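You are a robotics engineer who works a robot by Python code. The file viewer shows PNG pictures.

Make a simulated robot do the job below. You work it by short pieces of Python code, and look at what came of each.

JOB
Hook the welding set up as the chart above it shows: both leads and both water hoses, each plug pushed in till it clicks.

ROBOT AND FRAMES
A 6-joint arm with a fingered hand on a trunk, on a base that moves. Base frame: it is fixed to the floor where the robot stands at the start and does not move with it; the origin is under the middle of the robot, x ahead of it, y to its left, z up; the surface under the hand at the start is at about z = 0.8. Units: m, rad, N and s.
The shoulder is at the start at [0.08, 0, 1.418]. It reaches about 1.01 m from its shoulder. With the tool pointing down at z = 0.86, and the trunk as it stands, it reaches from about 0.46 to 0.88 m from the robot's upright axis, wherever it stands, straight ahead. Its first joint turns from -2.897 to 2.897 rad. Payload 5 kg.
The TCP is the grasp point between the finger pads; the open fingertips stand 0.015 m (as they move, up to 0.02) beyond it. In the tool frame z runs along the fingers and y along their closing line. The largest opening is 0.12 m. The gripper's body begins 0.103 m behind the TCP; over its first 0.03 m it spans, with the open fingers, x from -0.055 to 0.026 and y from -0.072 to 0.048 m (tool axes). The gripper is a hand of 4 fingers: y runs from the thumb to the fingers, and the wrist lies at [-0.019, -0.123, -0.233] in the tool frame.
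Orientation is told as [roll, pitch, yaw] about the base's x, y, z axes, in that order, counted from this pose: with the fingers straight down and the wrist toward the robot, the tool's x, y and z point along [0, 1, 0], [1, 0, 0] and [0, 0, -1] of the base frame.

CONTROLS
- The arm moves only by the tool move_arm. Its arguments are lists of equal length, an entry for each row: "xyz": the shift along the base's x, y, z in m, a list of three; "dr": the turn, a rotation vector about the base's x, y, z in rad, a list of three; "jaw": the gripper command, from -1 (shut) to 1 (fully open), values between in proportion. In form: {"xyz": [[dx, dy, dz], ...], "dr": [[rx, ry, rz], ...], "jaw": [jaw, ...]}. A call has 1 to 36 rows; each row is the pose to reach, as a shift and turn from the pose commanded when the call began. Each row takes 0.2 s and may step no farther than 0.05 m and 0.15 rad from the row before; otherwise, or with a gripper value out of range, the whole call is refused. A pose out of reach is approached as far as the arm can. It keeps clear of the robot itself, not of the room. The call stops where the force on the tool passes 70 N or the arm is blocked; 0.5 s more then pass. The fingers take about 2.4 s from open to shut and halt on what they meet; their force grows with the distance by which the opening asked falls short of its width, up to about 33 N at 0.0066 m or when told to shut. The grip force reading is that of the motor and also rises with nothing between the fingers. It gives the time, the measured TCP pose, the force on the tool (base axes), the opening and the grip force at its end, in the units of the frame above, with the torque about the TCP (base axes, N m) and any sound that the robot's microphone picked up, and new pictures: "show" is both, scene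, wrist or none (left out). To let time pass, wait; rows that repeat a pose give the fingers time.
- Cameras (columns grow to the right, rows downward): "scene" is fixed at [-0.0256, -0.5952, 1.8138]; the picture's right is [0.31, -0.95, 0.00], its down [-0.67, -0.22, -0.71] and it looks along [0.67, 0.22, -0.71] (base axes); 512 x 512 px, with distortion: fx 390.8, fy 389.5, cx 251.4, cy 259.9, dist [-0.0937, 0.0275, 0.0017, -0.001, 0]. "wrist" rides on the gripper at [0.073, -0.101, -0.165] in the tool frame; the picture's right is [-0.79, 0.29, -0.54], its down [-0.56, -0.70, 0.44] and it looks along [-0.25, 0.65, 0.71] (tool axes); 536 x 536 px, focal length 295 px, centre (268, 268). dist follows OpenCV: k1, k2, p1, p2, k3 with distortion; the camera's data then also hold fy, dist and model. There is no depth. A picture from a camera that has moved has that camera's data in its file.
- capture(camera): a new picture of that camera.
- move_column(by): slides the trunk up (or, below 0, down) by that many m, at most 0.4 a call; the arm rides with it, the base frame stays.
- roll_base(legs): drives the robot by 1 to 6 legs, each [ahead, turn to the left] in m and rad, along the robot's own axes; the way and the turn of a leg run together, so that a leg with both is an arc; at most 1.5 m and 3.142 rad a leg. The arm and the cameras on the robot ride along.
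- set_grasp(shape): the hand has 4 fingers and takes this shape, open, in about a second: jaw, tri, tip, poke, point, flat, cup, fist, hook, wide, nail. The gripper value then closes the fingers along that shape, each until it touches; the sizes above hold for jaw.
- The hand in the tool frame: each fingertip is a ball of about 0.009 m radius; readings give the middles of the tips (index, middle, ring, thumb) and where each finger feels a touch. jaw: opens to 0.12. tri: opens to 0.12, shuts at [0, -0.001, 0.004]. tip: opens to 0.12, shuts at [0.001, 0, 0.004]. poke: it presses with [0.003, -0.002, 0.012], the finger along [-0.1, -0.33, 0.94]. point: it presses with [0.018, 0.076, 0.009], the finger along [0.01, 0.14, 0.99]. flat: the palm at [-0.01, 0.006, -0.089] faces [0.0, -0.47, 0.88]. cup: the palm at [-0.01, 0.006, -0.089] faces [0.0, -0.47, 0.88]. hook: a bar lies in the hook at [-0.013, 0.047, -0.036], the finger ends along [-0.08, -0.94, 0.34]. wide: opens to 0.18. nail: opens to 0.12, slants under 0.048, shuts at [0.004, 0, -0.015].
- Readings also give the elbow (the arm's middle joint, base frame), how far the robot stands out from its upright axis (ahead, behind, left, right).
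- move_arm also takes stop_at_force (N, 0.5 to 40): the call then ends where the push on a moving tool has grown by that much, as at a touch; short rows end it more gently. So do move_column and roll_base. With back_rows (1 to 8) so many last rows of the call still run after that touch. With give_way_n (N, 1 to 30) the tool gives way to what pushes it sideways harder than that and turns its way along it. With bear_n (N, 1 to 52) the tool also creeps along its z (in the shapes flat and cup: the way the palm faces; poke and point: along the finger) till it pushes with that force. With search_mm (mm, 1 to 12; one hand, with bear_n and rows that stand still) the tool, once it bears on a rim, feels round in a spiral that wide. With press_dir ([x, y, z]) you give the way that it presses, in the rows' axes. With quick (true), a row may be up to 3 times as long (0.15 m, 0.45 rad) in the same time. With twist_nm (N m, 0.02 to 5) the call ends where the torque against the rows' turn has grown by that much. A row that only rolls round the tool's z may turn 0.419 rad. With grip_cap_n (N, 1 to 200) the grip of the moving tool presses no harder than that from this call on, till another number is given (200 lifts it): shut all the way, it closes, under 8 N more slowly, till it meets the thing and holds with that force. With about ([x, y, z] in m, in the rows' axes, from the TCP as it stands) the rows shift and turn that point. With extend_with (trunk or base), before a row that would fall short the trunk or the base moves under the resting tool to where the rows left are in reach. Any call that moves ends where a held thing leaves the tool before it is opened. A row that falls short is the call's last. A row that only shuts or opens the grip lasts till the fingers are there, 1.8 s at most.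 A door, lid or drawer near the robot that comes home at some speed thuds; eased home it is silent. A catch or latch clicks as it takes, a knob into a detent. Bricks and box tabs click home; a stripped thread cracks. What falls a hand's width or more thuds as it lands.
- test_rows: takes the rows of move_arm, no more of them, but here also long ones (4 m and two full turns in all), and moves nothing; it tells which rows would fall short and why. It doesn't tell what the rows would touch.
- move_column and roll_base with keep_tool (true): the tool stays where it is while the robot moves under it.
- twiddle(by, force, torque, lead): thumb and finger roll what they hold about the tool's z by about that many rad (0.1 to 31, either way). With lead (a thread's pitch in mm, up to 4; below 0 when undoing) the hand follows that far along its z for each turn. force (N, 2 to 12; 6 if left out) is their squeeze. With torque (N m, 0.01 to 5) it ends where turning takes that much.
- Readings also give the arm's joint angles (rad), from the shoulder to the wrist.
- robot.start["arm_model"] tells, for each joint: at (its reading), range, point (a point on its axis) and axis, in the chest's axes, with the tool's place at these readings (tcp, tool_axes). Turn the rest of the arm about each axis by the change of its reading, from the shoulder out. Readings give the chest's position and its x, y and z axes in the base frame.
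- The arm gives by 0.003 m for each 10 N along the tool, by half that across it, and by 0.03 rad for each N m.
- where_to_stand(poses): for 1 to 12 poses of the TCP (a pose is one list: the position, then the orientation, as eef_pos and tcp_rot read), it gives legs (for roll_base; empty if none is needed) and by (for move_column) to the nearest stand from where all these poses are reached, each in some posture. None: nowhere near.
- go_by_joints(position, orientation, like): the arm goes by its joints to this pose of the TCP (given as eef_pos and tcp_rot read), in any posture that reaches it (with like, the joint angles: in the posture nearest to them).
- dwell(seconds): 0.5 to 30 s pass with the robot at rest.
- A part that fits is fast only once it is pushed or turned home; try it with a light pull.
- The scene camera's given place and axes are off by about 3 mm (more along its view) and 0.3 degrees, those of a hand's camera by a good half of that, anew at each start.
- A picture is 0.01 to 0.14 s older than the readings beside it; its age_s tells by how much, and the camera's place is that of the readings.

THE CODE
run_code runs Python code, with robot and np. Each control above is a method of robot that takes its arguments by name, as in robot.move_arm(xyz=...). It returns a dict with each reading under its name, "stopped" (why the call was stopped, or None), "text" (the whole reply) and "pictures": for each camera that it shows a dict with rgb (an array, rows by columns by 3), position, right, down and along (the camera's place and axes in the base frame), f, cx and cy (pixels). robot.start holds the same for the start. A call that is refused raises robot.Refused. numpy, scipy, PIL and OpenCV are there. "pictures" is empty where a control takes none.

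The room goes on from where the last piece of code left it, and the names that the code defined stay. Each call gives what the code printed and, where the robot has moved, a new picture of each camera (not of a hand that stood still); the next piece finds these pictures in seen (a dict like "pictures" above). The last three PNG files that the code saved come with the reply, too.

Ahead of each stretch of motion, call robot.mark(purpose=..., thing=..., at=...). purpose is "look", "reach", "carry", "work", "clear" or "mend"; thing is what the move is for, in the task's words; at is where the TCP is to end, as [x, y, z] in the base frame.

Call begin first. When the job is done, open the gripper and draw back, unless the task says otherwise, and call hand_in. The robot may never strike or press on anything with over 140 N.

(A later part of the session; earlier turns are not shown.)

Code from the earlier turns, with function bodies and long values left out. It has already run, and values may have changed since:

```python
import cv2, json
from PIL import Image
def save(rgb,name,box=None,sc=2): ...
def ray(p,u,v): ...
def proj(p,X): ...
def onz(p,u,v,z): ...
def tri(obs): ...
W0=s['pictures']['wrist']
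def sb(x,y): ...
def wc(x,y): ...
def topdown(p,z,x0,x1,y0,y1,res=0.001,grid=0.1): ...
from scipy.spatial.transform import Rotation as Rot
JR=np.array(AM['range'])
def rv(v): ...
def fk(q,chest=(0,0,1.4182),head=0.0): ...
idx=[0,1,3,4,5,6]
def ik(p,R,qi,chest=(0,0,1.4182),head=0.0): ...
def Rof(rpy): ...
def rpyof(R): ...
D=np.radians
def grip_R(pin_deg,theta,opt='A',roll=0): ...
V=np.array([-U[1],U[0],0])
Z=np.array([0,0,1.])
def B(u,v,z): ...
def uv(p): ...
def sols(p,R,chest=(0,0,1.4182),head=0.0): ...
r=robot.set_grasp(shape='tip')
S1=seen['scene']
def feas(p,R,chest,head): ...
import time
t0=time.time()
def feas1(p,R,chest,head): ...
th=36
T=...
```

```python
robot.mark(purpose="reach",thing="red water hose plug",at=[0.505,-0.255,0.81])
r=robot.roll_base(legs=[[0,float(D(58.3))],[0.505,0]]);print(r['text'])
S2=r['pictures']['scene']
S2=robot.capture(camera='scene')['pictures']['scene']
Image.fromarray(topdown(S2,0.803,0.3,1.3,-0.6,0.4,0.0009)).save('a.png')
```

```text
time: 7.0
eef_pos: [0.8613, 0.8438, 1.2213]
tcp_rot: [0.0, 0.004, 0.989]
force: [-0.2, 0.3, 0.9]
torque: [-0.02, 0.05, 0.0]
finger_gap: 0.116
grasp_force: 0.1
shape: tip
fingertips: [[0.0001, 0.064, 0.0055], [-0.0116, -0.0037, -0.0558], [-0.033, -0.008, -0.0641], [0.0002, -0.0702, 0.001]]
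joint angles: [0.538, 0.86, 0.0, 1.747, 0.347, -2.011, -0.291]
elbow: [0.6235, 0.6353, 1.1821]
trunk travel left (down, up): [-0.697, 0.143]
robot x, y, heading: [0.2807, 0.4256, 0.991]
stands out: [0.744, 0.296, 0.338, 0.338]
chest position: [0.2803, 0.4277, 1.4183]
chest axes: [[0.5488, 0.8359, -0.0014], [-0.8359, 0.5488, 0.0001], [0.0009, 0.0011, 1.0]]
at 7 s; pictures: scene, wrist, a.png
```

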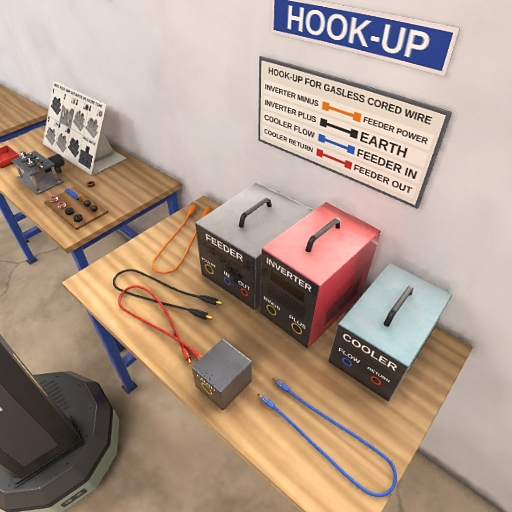

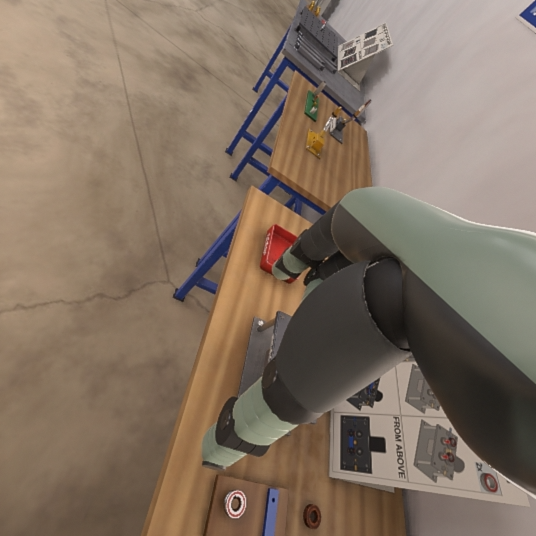

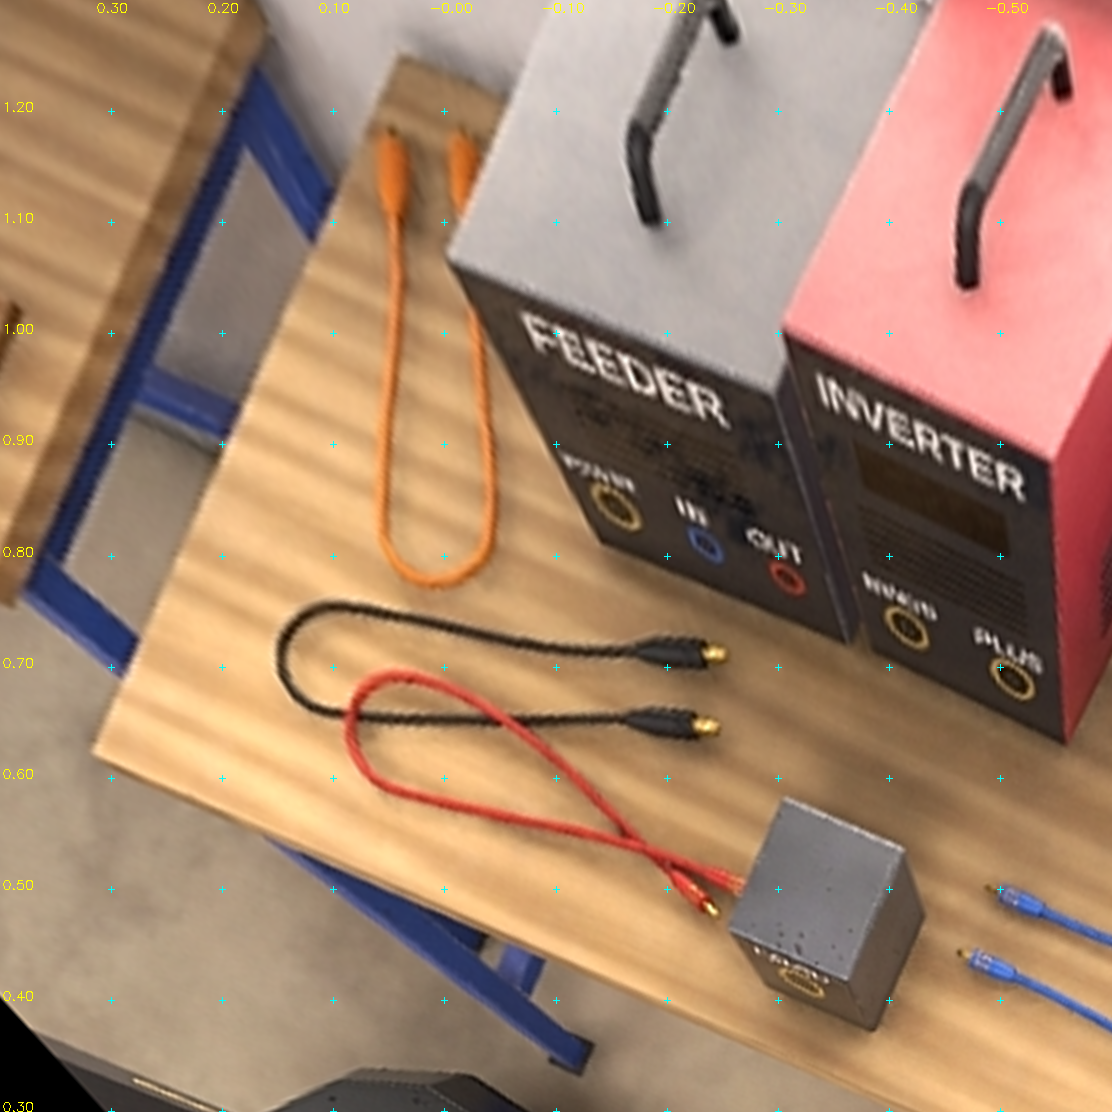

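```python
robot.mark(purpose="reach",thing="black lead plug",at=[0.646,-0.2,0.812])
r=robot.roll_base(legs=[[0,float(D(-120))]]);print(r['text'])
def pose(r): return np.array(r['eef_pos']),Rof(r['tcp_rot'])
def chest(r):
    A=np.array(r['chest axes']);return np.array(r['chest position']),np.arctan2(A[0][1],A[0][0])
P,Q,pts=fk(r['joint angles'],*chest(r));print(P,rpyof(Q))
```

```text
time: 13.1
eef_pos: [0.3599, -0.2835, 1.2229]
tcp_rot: [-0.001, 0.0, -1.091]
force: [0.2, -0.5, -0.6]
torque: [0.04, -0.06, 0.04]
finger_gap: 0.116
grasp_force: 0.1
shape: tip
fingertips: [[0.0001, 0.064, 0.0055], [-0.0116, -0.0037, -0.0558], [-0.033, -0.008, -0.0641], [0.0002, -0.0702, 0.001]]
joint angles: [0.538, 0.86, 0.0, 1.747, 0.347, -2.011, -0.291]
elbow: [0.2946, 0.0195, 1.1837]
trunk travel left (down, up): [-0.697, 0.143]
robot x, y, heading: [0.278, 0.4314, -1.093]
stands out: [0.743, 0.296, 0.338, 0.338]
chest position: [0.2791, 0.4265, 1.4174]
chest axes: [[0.4631, -0.8863, 0.0], [0.8863, 0.4631, 0.0001], [-0.0001, -0.0001, 1.0]]
[ 0.3598 -0.283   1.2208] [ 0.0011  0.0023 -1.0903]
at 13 s; pictures: scene, wrist
```

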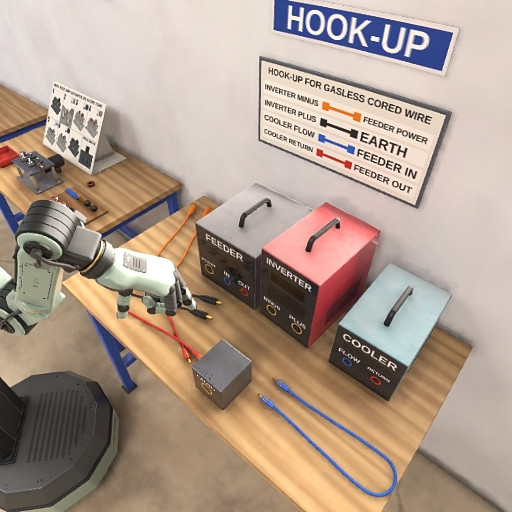

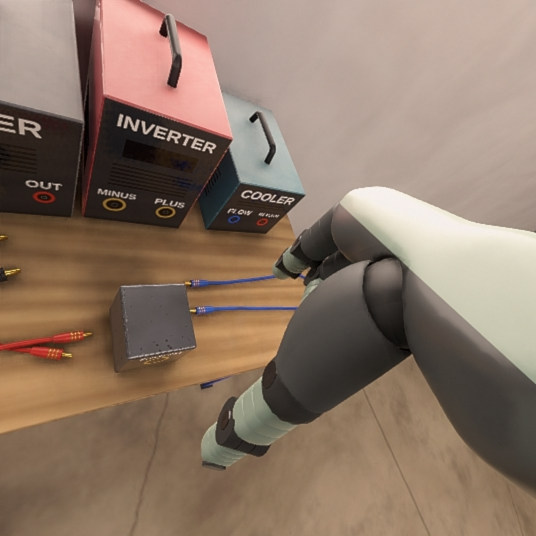

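```python
W1=seen['wrist'];S3=seen['scene']
def crop(p,c,half,sc,marks=None,gamma=1.0):
    # c: pixel centre; returns zoom picture, pixel (u,v) -> ((u-x0+0.5)*sc)
    x0,y0=int(round(c[0]-half)),int(round(c[1]-half))
    im=Image.fromarray(p['rgb']).crop((x0,y0,x0+2*half,y0+2*half)).resize((2*half*sc,2*half*sc),Image.BICUBIC)
    a=np.array(im)
    if gamma!=1: a=(255*(a/255.)**gamma).astype(np.uint8)
    a=np.ascontiguousarray(a)
    st=10 if half<=70 else 20
    for x in range((x0//st+1)*st,x0+2*half,st):
        X=int((x-x0+.5)*sc);cv2.line(a,(X,0),(X,8),(255,255,0),1);cv2.putText(a,str(x),(X-12,20),0,0.38,(255,255,0),1)
    for y in range((y0//st+1)*st,y0+2*half,st):
        Y=int((y-y0+.5)*sc);cv2.line(a,(0,Y),(8,Y),(255,255,0),1);cv2.putText(a,str(y),(10,Y+4),0,0.38,(255,255,0),1)
    if marks is not None:
        for m in marks:
            cv2.circle(a,(int((m[0]-x0+.5)*sc),int((m[1]-y0+.5)*sc)),2,(0,255,0),-1)
    return a
def ringfit(p,C,col,rad,n=None):
    # fit centre pixel of a ring (world radius rad, on plane with normal U) by matching colour
    im=p['rgb'].astype(np.float32);Rr,G,Bb=im[...,0],im[...,1],im[...,2]
    m={'y':(Rr+G)/2-Bb,'r':Rr-(G+Bb)/2,'b':Bb-(Rr+G)/2}[col]
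    from scipy.ndimage import map_coordinates
    a=np.linspace(0,2*np.pi,48,endpoint=False)
    def sc(d,rad):
        px=proj(p,C+rad*(np.outer(np.cos(a),V)+np.outer(np.sin(a),Z)))+d
        return np.sqrt(np.clip(map_coordinates(m,[px[:,1],px[:,0]],order=3 if False else 1),0,None)).mean()
    best=max(((sc(np.array([dx,dy]),rad),dx,dy) for dx in np.arange(-7,7.1,1) for dy in np.arange(-7,7.1,1)))
    from scipy.optimize import minimize
    o=minimize(lambda x:-sc(x[:2],x[2]/1000),[best[1],best[2],rad*1000],method='Nelder-Mead',options={'initial_simplex':np.array([best[1],best[2],rad*1000])+np.r_[np.zeros((1,3)),np.eye(3)*0.7]})
    return proj(p,C)[0]+o.x[:2],o.x[2],-o.fun
SK={'power':(B(0.805,0.168,0.851),'y',0.015),'in':(B(0.806,0.083,0.851),'b',0.011),'out':(B(0.807,0.007,0.852),'r',0.011),
'minus':(B(0.806,-0.11,0.855),'y',0.015),'plus':(B(0.806,-0.205,0.855),'y',0.015),'flow':(B(0.81,-0.375,0.85),'b',0.011),'ret':(B(0.81,-0.47,0.85),'r',0.011)}
views={'power':[S2,W0],'in':[S2,W0],'out':[S2,W0,W1],'minus':[S2,W1],'plus':[S2,W0,W1],'flow':[S2,W1],'ret':[S2,W1]}
OBS={}
for k,(C,col,rad) in SK.items():
    OBS[k]=[];o=''
    for p in views[k]:
        px,rr,scv=ringfit(p,C,col,rad);OBS[k].append((p,*px));o+=' %s r%.1f s%.1f'%(px.round(1),rr,scv)
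    X,e=tri(OBS[k]);print(k,uv(X),e,o)
save(W1['rgb'],'a.png',(0,130,320,400),4)
save(S3['rgb'],'b.png',(0,180,260,400),4.5)
```

```text
power [0.8051 0.1681 0.8485] [0.0008, 0.0008]  [208.8 268.7] r15.9 s6.6 [140.9 303.7] r17.4 s7.2
in [0.8057 0.0831 0.8513] [0.0005, 0.0005]  [226.6 280.5] r11.1 s4.8 [169.4 340.8] r12.3 s5.7
out [0.8075 0.0079 0.8542] [0.0014, 0.0017, 0.0028]  [243.7 291.6] r10.6 s7.9 [195.3 374.4] r12.1 s9.2 [ 43.7 196.9] r12.3 s9.3
minus [ 0.8136 -0.1027  0.8505] [0.0016, 0.0016]  [271.  309.5] r16.3 s6.4 [114.  204.1] r17.6 s7.5
plus [ 0.8067 -0.2043  0.8542] [0.0011, 0.0019, 0.0028]  [296.2 328.2] r16.4 s6.5 [266.7 472.6] r17.7 s7.7 [165.2 211.7] r17.3 s7.4
flow [ 0.8128 -0.378   0.8518] [0.001, 0.001]  [346.5 361.3] r12.0 s6.1 [233.5 218.7] r11.8 s6.5
ret [ 0.8148 -0.4685  0.852 ] [0.0005, 0.0005]  [375.3 380.1] r11.5 s8.9 [262.  221.7] r11.5 s8.9
at 13 s; pictures: a.png, b.png
```

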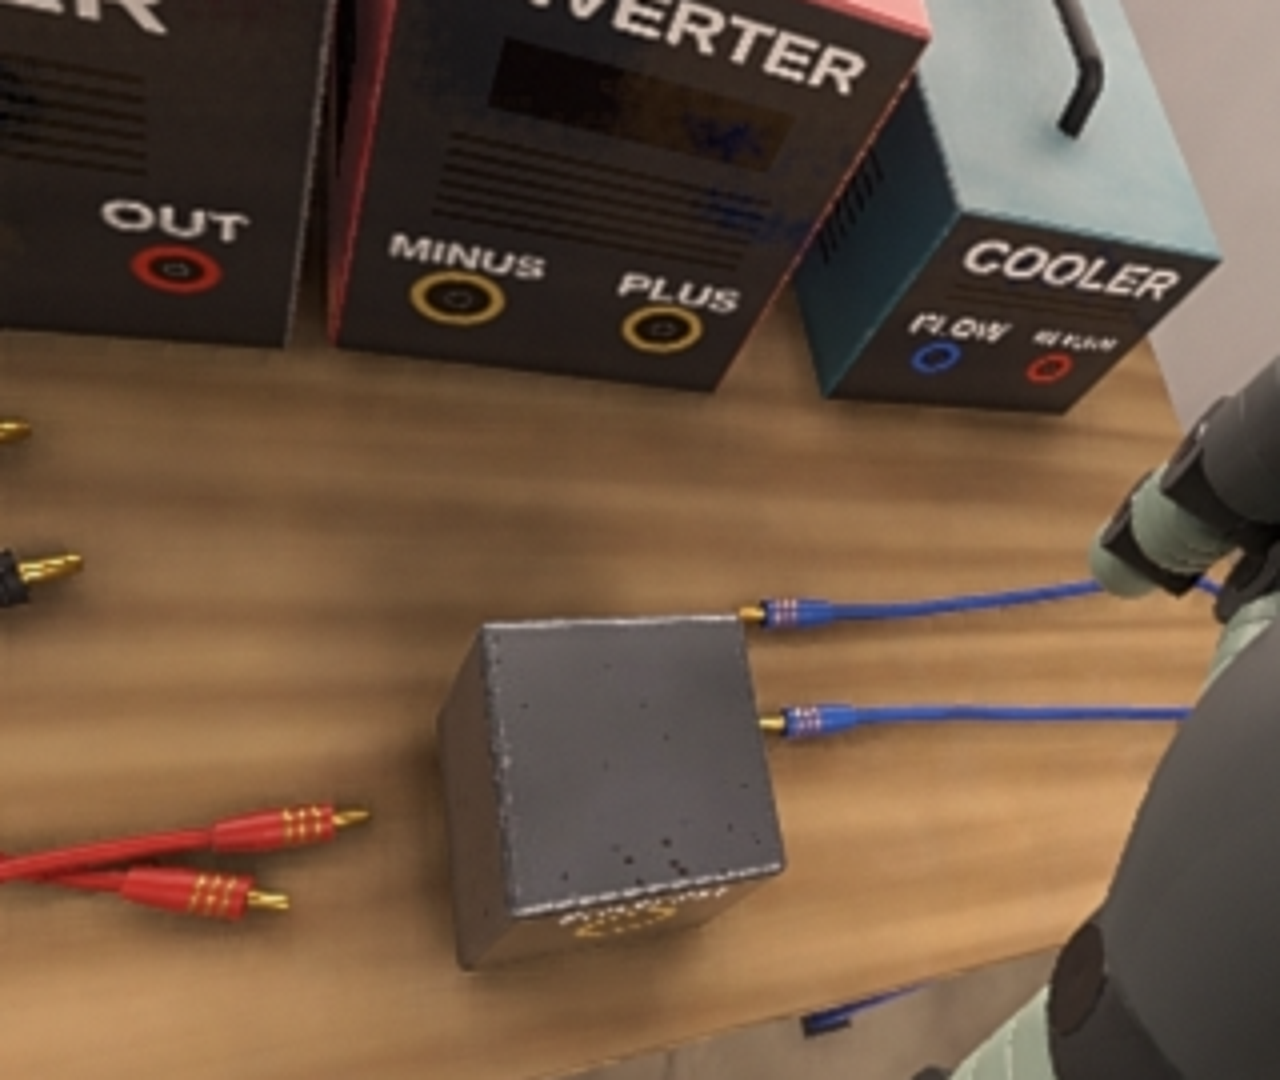

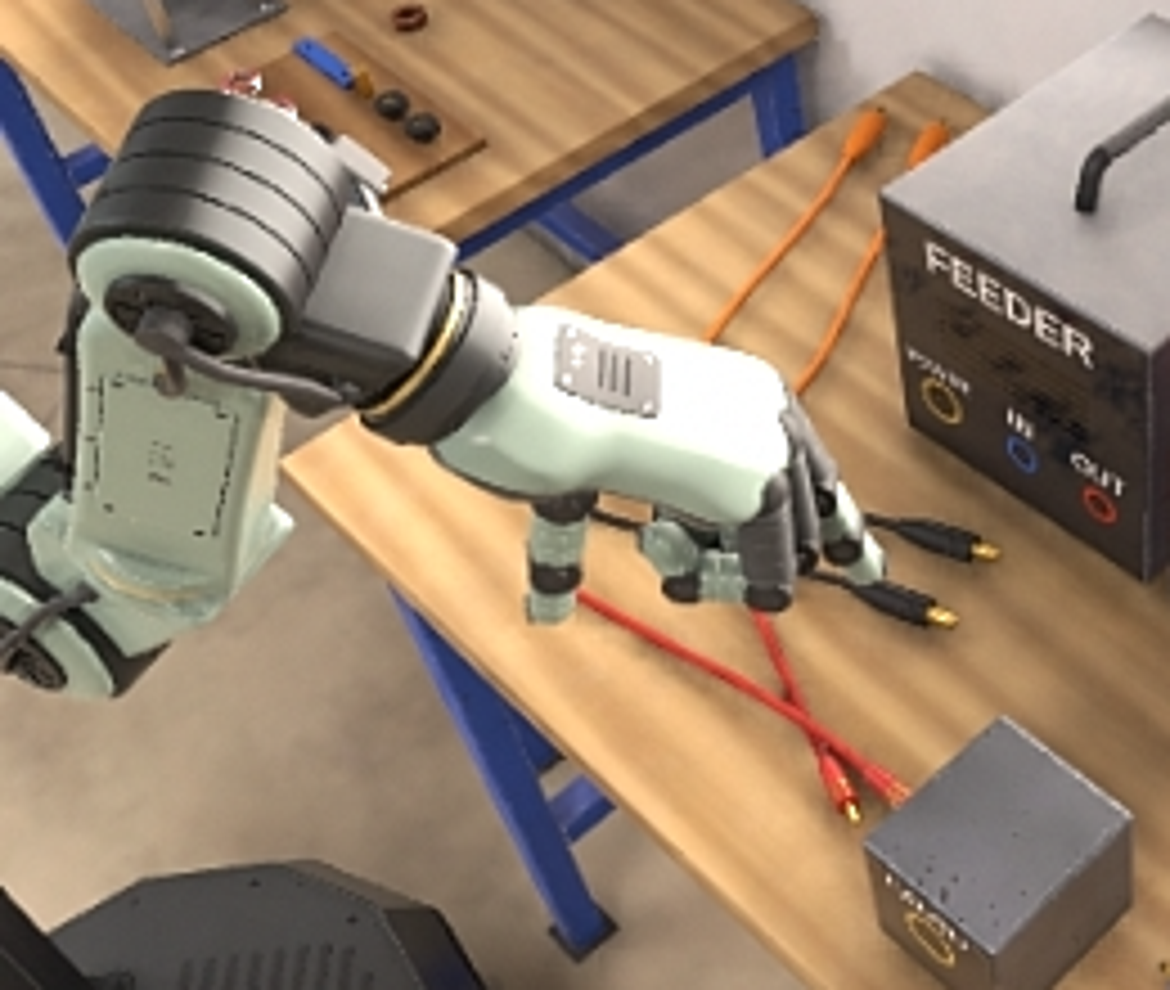

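```python
from scipy.spatial.transform import Slerp
from scipy.interpolate import PchipInterpolator
ZB=0.797
BOX={'feeder':([0.806,-0.036,0.79],[1.11,0.215,1.04]),'fhandle':([0.89,0.075,1.0],[1.04,0.105,1.085]),'inv':([0.808,-0.253,0.79],[1.14,-0.058,1.085]),'cool':([0.812,-0.524,0.79],[1.11,-0.326,1.01]),
'earth':([0.497,-0.199,0.79],[0.615,-0.093,0.905]),'bench':([0.44,-0.64,0.7],[1.15,0.545,ZB]),'wall':([1.17,-2,0],[1.5,2,3]),'nb':([0.54,0.68,0.7],[1.15,2,0.85])}
HS={'cam':([0.073,-0.101,-0.165],0.028),'wrist':([-0.019,-0.123,-0.233],0.04),'palm1':([-0.015,-0.065,-0.165],0.045),'palm2':([-0.015,0.0,-0.115],0.042),'thb':([0,-0.055,-0.09],0.028),'thm':([0,-0.04,-0.04],0.014),'ring':([-0.036,0.035,-0.045],0.012),'mid':([-0.014,0.04,-0.035],0.012),'idx':([0.005,0.045,-0.04],0.013)}
def boxd(p,b):
    q=uv(p);lo,hi=np.array(b[0]),np.array(b[1]);d=np.maximum(np.maximum(lo-q,q-hi),0)
    return np.linalg.norm(d) if d.any() else -np.minimum(q-lo,hi-q).min()
def clear(p,R,pts=None):
    sp=[(k,p+R@np.array(c),rr) for k,(c,rr) in HS.items()]
    if pts is not None:
        sp+=[('j6',pts[5],0.065),('elbow',pts[3],0.07)]+[('fore',pts[3]+(pts[5]-pts[3])*t,0.05) for t in(.25,.5,.75)]+[('upper',pts[1]+(pts[3]-pts[1])*t,0.06) for t in(.5,.75)]
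    return min((round(boxd(c,b)-rr,3),k,n) for k,c,rr in sp for n,b in BOX.items())
def jawof(g): return float(np.clip(g/0.06-1,-1,1))
last=r;JAW=1.0
def mkpath(way,v=0.04,w=0.12,start=None,minrows=2):
    # way: list of (p,R,jaw); smooth path from the present pose
    p0,Q0=start if start else pose(last)
    Ps=np.array([p0]+[np.array(a[0],float) for a in way]);Rs=[Q0]+[a[1] for a in way];Js=[JAW]+[a[2] for a in way]
    seg=[max(np.linalg.norm(Ps[i+1]-Ps[i])/v,Rot.from_matrix(Rs[i+1]@Rs[i].T).magnitude()/w,0.3) for i in range(len(way))]
    t=np.r_[0,np.cumsum(seg)]
    fP=PchipInterpolator(t,Ps) if len(way)>1 else (lambda x:Ps[0]+np.outer(x/t[-1],Ps[1]-Ps[0]))
    fR=Slerp(t,Rot.from_matrix(np.array(Rs)))
    n=max(minrows,int(np.ceil(t[-1]))+1)
    while True:
        sp=np.minimum(1,np.minimum((np.arange(n)+1)/2.0,(n-np.arange(n))/2.5));x=np.cumsum(sp)/sp.sum()*t[-1];x=np.minimum(x,t[-1])
        P=fP(x);Q=fR(x).as_matrix();J=np.interp(x,t,Js)
        dP=np.linalg.norm(np.diff(np.r_[[p0],P],axis=0),axis=1).max()
        dQ=max(Rot.from_matrix(b@a.T).magnitude() for a,b in zip([Q0]+list(Q[:-1]),Q))
        if dP<min(0.048,v*1.2) and dQ<min(0.145,w*1.2): break
        n+=1
    return P,Q,J,p0,Q0
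def rows(path):
    P,Q,J,p0,Q0=path
    return dict(xyz=[[float(x) for x in p-p0] for p in P],dr=[[float(x) for x in Rot.from_matrix(q@Q0.T).as_rotvec()] for q in Q],jaw=[float(j) for j in J])
def check(path,dh=0,q=None,verbose=False):
    P,Q,J,p0,Q0=path;c,hd=chest(last);c=c+dh*Z;q=np.array(last['joint angles']) if q is None else q
    worst=(9,);mm=9;emax=0;jmp=0
    for p,R in zip(P,Q):
        qn,e=ik(p,R,q,c,hd);jmp=max(jmp,np.abs(qn-q).max());q=qn;m=np.minimum(q-JR[:,0],JR[:,1]-q)[idx].min()
        cl=clear(p,R,fk(q,c,hd)[2]);worst=min(worst,cl);mm=min(mm,m);emax=max(emax,e)
        if verbose: print(uv(p).round(3),q[idx].round(2),round(e,4),cl)
    print('rows',len(P),'ikerr %.4f margin %.2f jump %.2f'%(emax,mm,jmp),'clear',worst,'q end',q[idx].round(2))
    return q
def brief(r):
    p,R=pose(r);print('t',r['time'],'uvz',uv(p),'stopped',r['stopped'],'F(uvz)',uv(np.array(r['force'])).round(1),'T',r['torque'],'gap',r['finger_gap'],'grip',r['grasp_force'],'q',r['joint angles'])
    ex=[l for l in r['text'].split('\n') if not l.startswith(('time','eef_pos','tcp_rot','force:','torque','finger_gap','grasp_force','shape','joint angles','elbow','trunk','robot x','stands out','chest'))]
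    print('\n'.join(ex))
def go(path,**kw):
    global last,JAW
    last=robot.move_arm(**rows(path),**kw);JAW=float(path[2][-1]);brief(last);return last
TH=33
G=np.array([0.647,-0.192,0.810]);RG=grip_R(-90,TH)
dh=-0.13
p0,Q0=pose(last)
pa=mkpath([(np.array([0.55,-0.215,0.98]),Slerp([0,1],Rot.from_matrix([Q0,RG]))(0.7).as_matrix(),0.1),(G+[-0.004,0.005,0.06],RG,jawof(0.05))],start=(p0+dh*Z,Q0))
q=check(pa,dh,verbose=True)
print(clear(G,RG,fk(ik(G,RG,q,chest(last)[0]+dh*Z,chest(last)[1])[0],chest(last)[0]+dh*Z,chest(last)[1])[2]))
print(ik(B(0.775,-0.205,0.853),grip_R(-24,TH),q,chest(last)[0]+dh*Z,chest(last)[1]))
```

```text
[ 0.449 -0.107  1.092] [ 0.52  0.84  1.79  0.32 -2.   -0.23] 0.0 (np.float64(0.212), 'mid', 'earth')
[ 0.46  -0.096  1.089] [ 0.49  0.8   1.86  0.25 -1.99 -0.13] 0.0 (np.float64(0.21), 'mid', 'earth')
[ 0.471 -0.085  1.085] [ 0.44  0.76  1.92  0.17 -1.97 -0.02] 0.0 (np.float64(0.204), 'elbow', 'bench')
[ 0.482 -0.074  1.079] [ 0.39  0.72  1.97  0.07 -1.94  0.09] 0.0 (np.float64(0.189), 'elbow', 'bench')
[ 0.493 -0.063  1.071] [ 0.34  0.68  2.02 -0.02 -1.92  0.19] 0.0 (np.float64(0.174), 'elbow', 'bench')
[ 0.505 -0.052  1.062] [ 0.28  0.64  2.05 -0.13 -1.89  0.3 ] 0.0 (np.float64(0.161), 'elbow', 'bench')
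[ 0.517 -0.04   1.052] [ 0.22  0.6   2.07 -0.24 -1.86  0.42] 0.0 (np.float64(0.149), 'elbow', 'bench')
[ 0.529 -0.029  1.042] [ 0.15  0.56  2.07 -0.35 -1.84  0.54] 0.0 (np.float64(0.139), 'elbow', 'bench')
[ 0.541 -0.018  1.03 ] [ 0.08  0.53  2.06 -0.46 -1.82  0.68] 0.0 (np.float64(0.13), 'elbow', 'bench')
[ 0.553 -0.006  1.018] [ 0.02  0.51  2.04 -0.56 -1.8   0.82] 0.0 (np.float64(0.123), 'elbow', 'bench')
[0.566 0.005 1.005] [-0.05  0.5   2.   -0.66 -1.8   0.97] 0.0 (np.float64(0.117), 'elbow', 'bench')
[0.578 0.017 0.992] [-0.11  0.49  1.94 -0.75 -1.81  1.13] 0.0 (np.float64(0.113), 'elbow', 'bench')
[0.591 0.029 0.979] [-0.16  0.49  1.88 -0.82 -1.83  1.29] 0.0 (np.float64(0.109), 'elbow', 'bench')
[0.604 0.04  0.963] [-0.21  0.5   1.8  -0.88 -1.85  1.46] 0.0 (np.float64(0.107), 'elbow', 'bench')
[0.618 0.052 0.944] [-0.26  0.52  1.71 -0.92 -1.88  1.64] 0.0 (np.float64(0.105), 'elbow', 'bench')
[0.632 0.064 0.922] [-0.3   0.54  1.6  -0.94 -1.91  1.83] 0.0 (np.float64(0.083), 'cam', 'feeder')
[0.646 0.076 0.899] [-0.33  0.57  1.47 -0.93 -1.93  2.03] 0.0 (np.float64(0.059), 'cam', 'feeder')
[0.658 0.086 0.88 ] [-0.35  0.6   1.35 -0.91 -1.95  2.19] 0.0 (np.float64(0.042), 'cam', 'feeder')
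[0.663 0.091 0.87 ] [-0.36  0.62  1.29 -0.9  -1.95  2.28] 0.0 (np.float64(0.034), 'cam', 'feeder')
rows 19 ikerr 0.0000 margin 0.00 jump 0.20 clear (np.float64(0.034), 'cam', 'feeder') q end [-0.36  0.62  1.29 -0.9  -1.95  2.28]
(np.float64(0.019), 'ring', 'bench')
(array([ 0.1609,  1.1387,  0.    ,  0.2084, -0.1815, -0.5045,  1.0603]), np.float64(0.014288674586409434))
at 13 s; pictures: none, as the robot has not moved
```

```python
robot.mark(purpose="reach",thing="black lead plug",at=G.tolist())
last=robot.move_column(by=-0.13);brief(last)
pa=mkpath([(np.array([0.55,-0.215,0.98]),Slerp([0,1],Rot.from_matrix([pose(last)[1],RG]))(0.7).as_matrix(),0.1),(G+[-0.004,0.005,0.06],RG,jawof(0.05))])
t=robot.test_rows(**rows(pa));print(t['text'])
if 'short' not in t['text'] or 'no row' in t['text'].lower(): go(pa)
```

```text
t 15.3 uvz [ 0.4441 -0.1123  1.0926] stopped None F(uvz) [ 1.2  0.1 -0.1] T [-0.01, 0.0, 0.02] gap 0.116 grip 0.1 q [0.538, 0.86, 0.0, 1.747, 0.347, -2.009, -0.293]
fingertips: [[0.0001, 0.064, 0.0055], [-0.0116, -0.0037, -0.0558], [-0.033, -0.008, -0.0641], [0.0002, -0.0702, 0.001]]
every row is in reach
fingertips at the last pose, as now bent (base frame): [[0.578, -0.19, 0.865], [0.646, -0.147, 0.91], [0.65, -0.124, 0.906], [0.712, -0.188, 0.868]]
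t 20.1 uvz [0.6624 0.0903 0.8693] stopped None F(uvz) [-0.7 -0.5  0.4] T [-0.03, 0.0, 0.0] gap 0.0514 grip 0.0 q [-0.361, 0.616, 0.0, 1.29, -0.895, -1.951, 2.276]
fingertips: [[-0.0013, 0.0333, 0.0055], [-0.0116, -0.0037, -0.0558], [-0.033, -0.008, -0.0641], [-0.0002, -0.0355, 0.0028]]
joints allow a turn about the tool's z of: [0.175, -4.363]
at 20 s; pictures: scene, wrist
```

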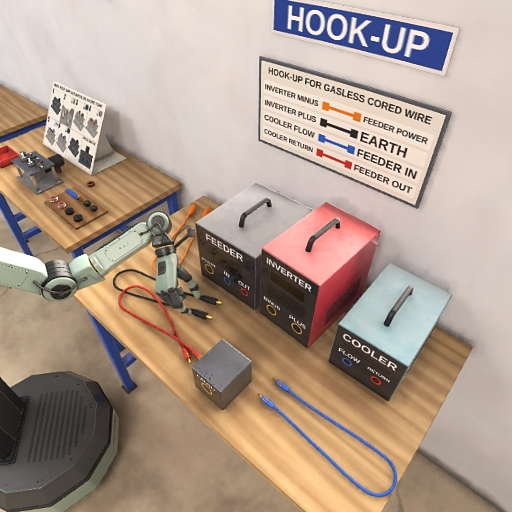

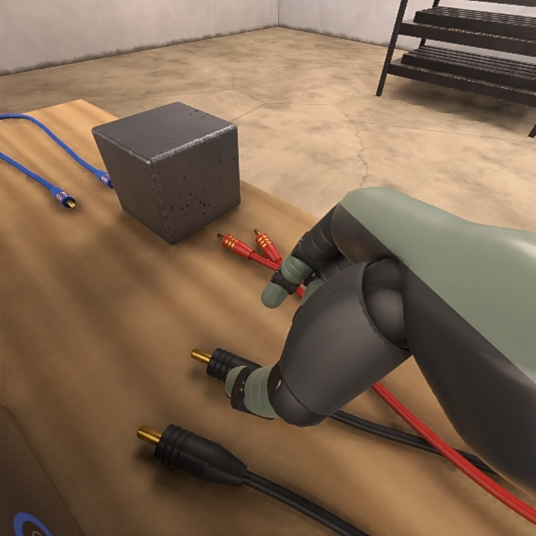

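```python
W2=seen['wrist'];S4=seen['scene']
Image.fromarray(crop(W2,(205,420),85,7,gamma=0.6)).save('a.png')
Image.fromarray(crop(W0,(115,385),45,12,gamma=0.7)).save('b.png')
Image.fromarray(np.hstack([crop(W2,(245,250),45,8,gamma=0.8),crop(S4,(180,260),60,6,gamma=0.8)])).save('c.png')
```

```text
at 20 s; pictures: a.png, b.png, c.png
```

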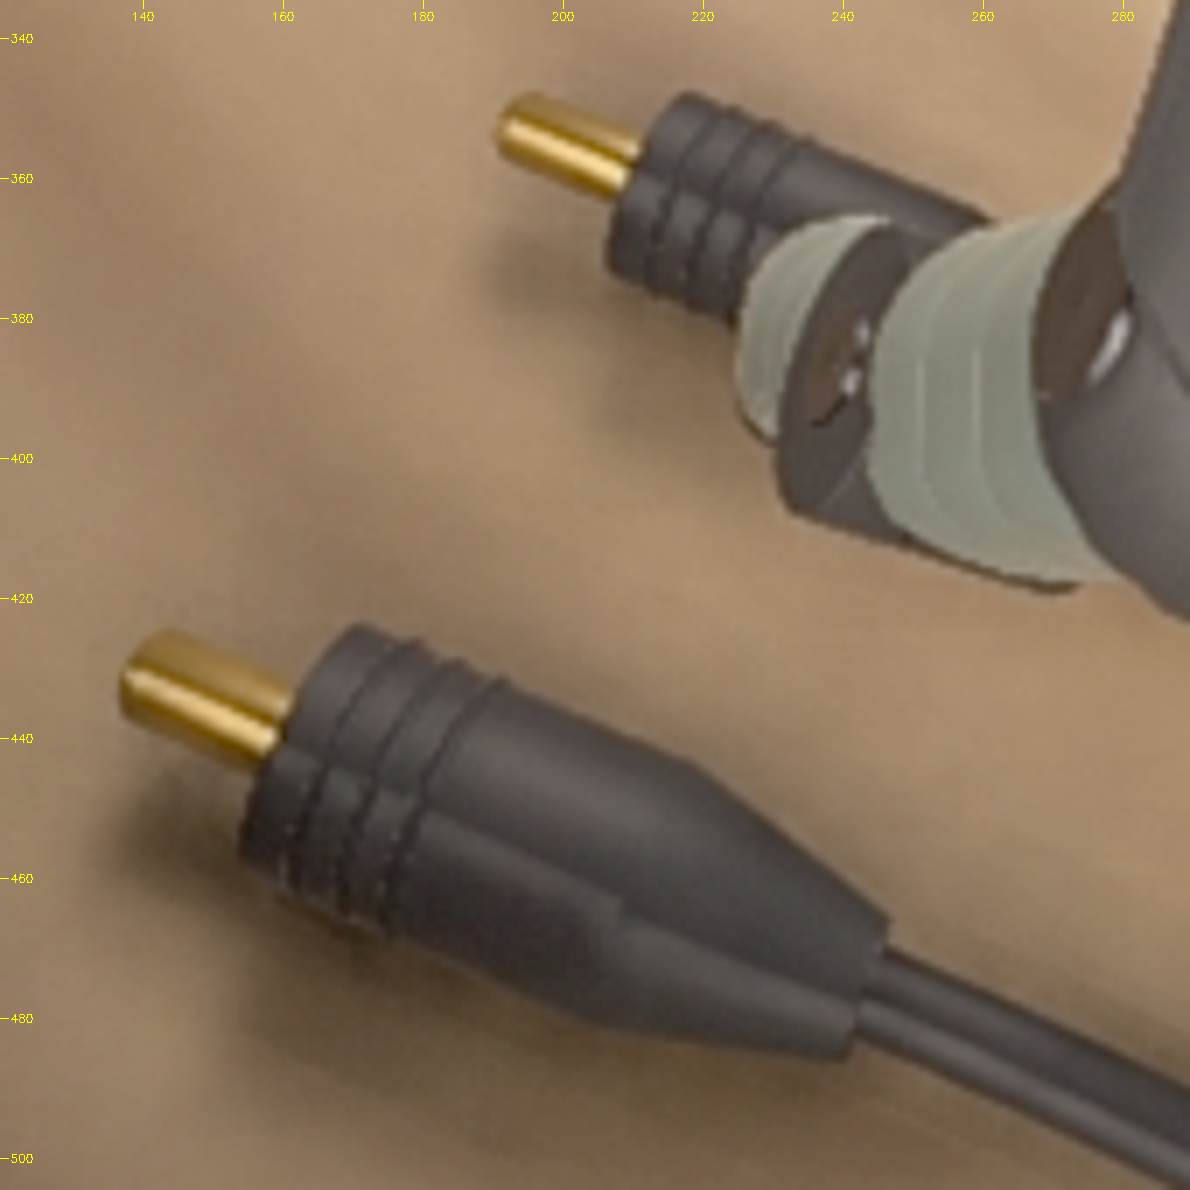

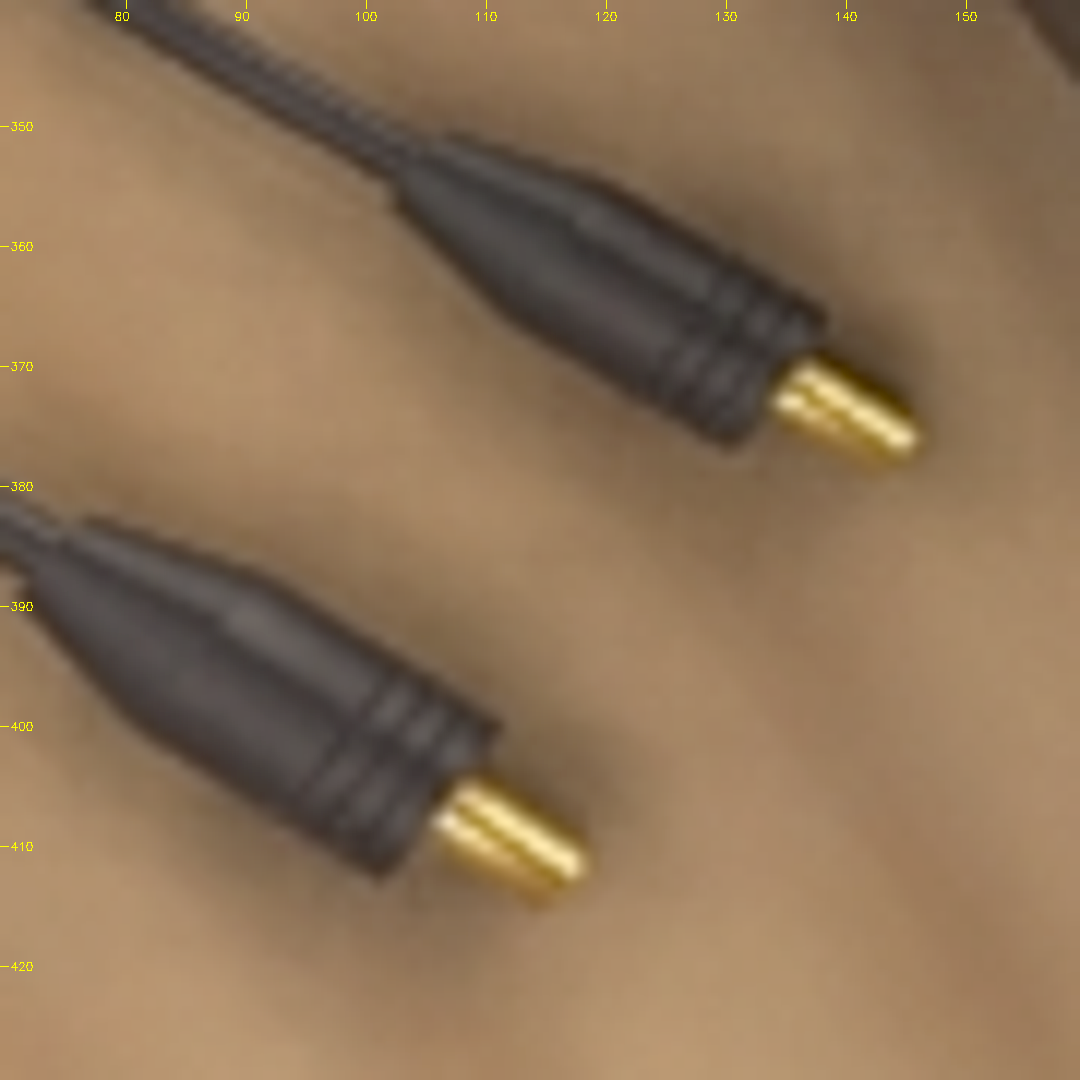

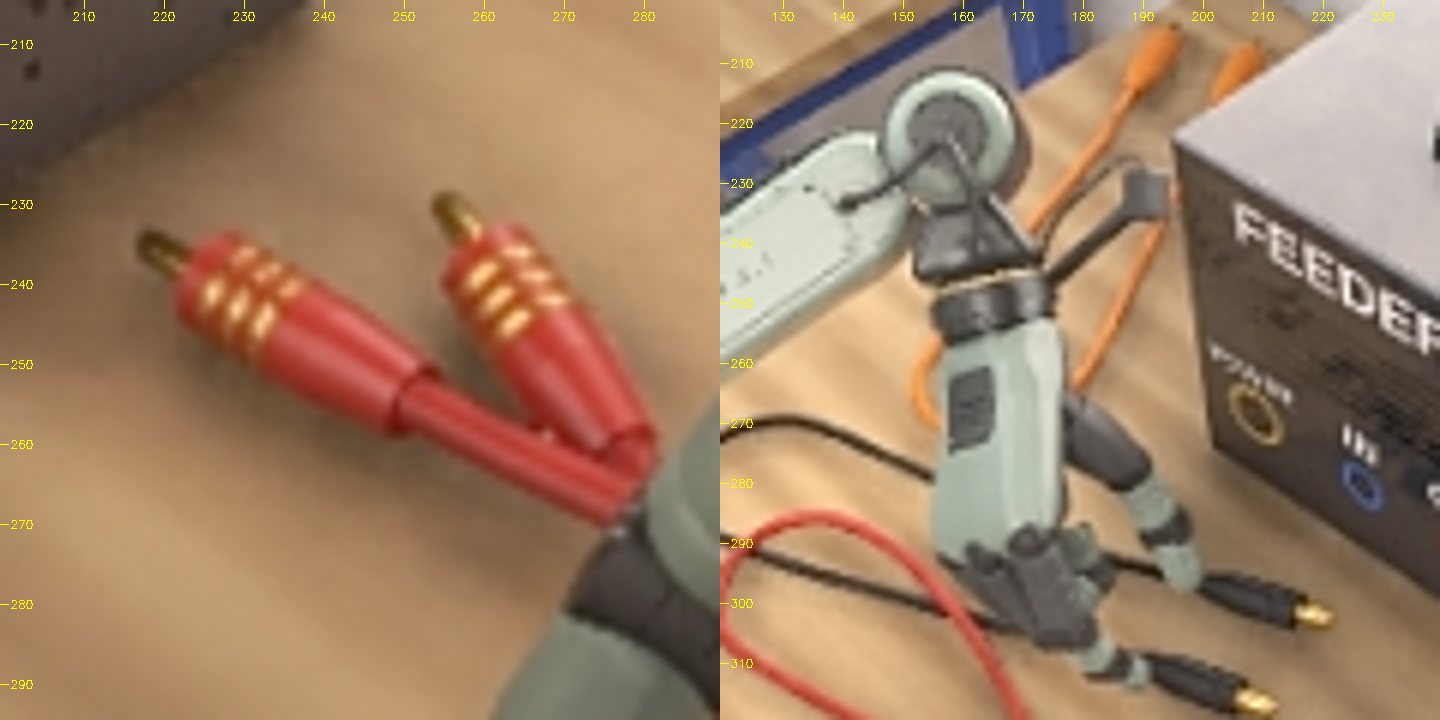

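```python
for k,a,b in[('b1tip',(140.5,430.5),(145.3,376.8)),('b1sh',(163,441),(134.3,371.3)),('b1tap',(212,462),(116,360)),('b1rear',(243.5,476),(104.7,353.6)),('b2tip',(193.5,352.5),(116.8,412.7)),('b2sh',(212.5,361),(106.2,406.3))]:
    print(k,*tri([(W2,*a),(W0,*b)]))
for k,a,b in [('b2tap',None,(85,393.5)),('b2rear',None,(74,386))]: print(k,onz(W0,*b,0.811))
def linedist(p,px,A,d):
    o,rr=ray(p,*px);n=np.cross(rr,d);n/=np.linalg.norm(n);return (o-A)@n
A,_=tri([(W2,163,441),(W0,134.3,371.3)]);A2,_=tri([(W2,243.5,476),(W0,104.7,353.6)]);d=(A-A2)/np.linalg.norm(A-A2)
print(d,[round(linedist(W2,px,A,d),4) for px in[(200,436),(188,472),(152,427.3),(148,440.7),(246.5,466),(240.5,486)]])
for k,a,b in[('rAtip',(218.3,235),(91.5,334)),('rAsh',(225.5,238.5),(82.5,335.3)),('rArear',(251,255),(53,338.7)),('rBtip',(255,230),(71.5,355.5)),('rBsh',(260.5,236),(61.5,354)),('rBrear',(278,260),(31,350.7))]:
    print(k,*tri([(W2,*a),(W1,*b)]))
```

```text
b1tip [ 0.7112 -0.2546  0.8058] [0.0024, 0.0024]
b1sh [ 0.7117 -0.2345  0.8054] [0.0038, 0.0038]
b1tap [ 0.7138 -0.1972  0.8022] [0.0029, 0.0029]
b1rear [ 0.715  -0.1747  0.7974] [0.002, 0.002]
b2tip [ 0.6443 -0.2456  0.8043] [0.0028, 0.0028]
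b2sh [ 0.6461 -0.2264  0.8034] [0.0033, 0.0033]
b2tap [ 0.6469 -0.1847  0.811 ]
b2rear [ 0.6495 -0.1646  0.811 ]
[-0.0541 -0.9897  0.1324] [np.float64(0.01), np.float64(-0.012), np.float64(0.0024), np.float64(-0.0058), np.float64(0.0054), np.float64(-0.0065)]
rAtip [ 0.4963 -0.2857  0.8051] [0.0029, 0.0029]
rAsh [ 0.5011 -0.2736  0.8066] [0.0034, 0.0034]
rArear [ 0.5173 -0.2363  0.8059] [0.0029, 0.0029]
rBtip [ 0.4781 -0.2448  0.8095] [0.0026, 0.0026]
rBsh [ 0.4876 -0.2346  0.8104] [0.0027, 0.0027]
rBrear [ 0.5148 -0.205   0.8053] [0.0027, 0.0027]
at 20 s; pictures: none, as the robot has not moved
```

```python
Image.fromarray(np.vstack([np.hstack([crop(W2,(165,170),80,4,gamma=0.7),crop(W1,(152,325),53,6,gamma=0.7)[:636,:636].repeat(1,0) if False else cv2.resize(crop(W1,(152,325),53,6,gamma=0.7),(640,640))]),
 np.hstack([crop(S2,(222,372),40,8,gamma=0.7),crop(S2,(200,320),40,8,gamma=0.7)])])).save('a.png')
Image.fromarray(np.hstack([crop(W2,(80,190),40,8,gamma=0.8),crop(S2,(275,390),20,16,gamma=0.8)])).save('b.png')
Image.fromarray(np.vstack([np.hstack([crop(W1,(200,297),20,16,gamma=0.8),crop(W1,(60,345),40,8,gamma=0.8)]),np.hstack([crop(W1,(20,255),20,16,gamma=0.8),crop(S2,(188,355),16,20,gamma=0.8)])])).save('c.png')
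```

```text
at 20 s; pictures: a.png, b.png, c.png
```

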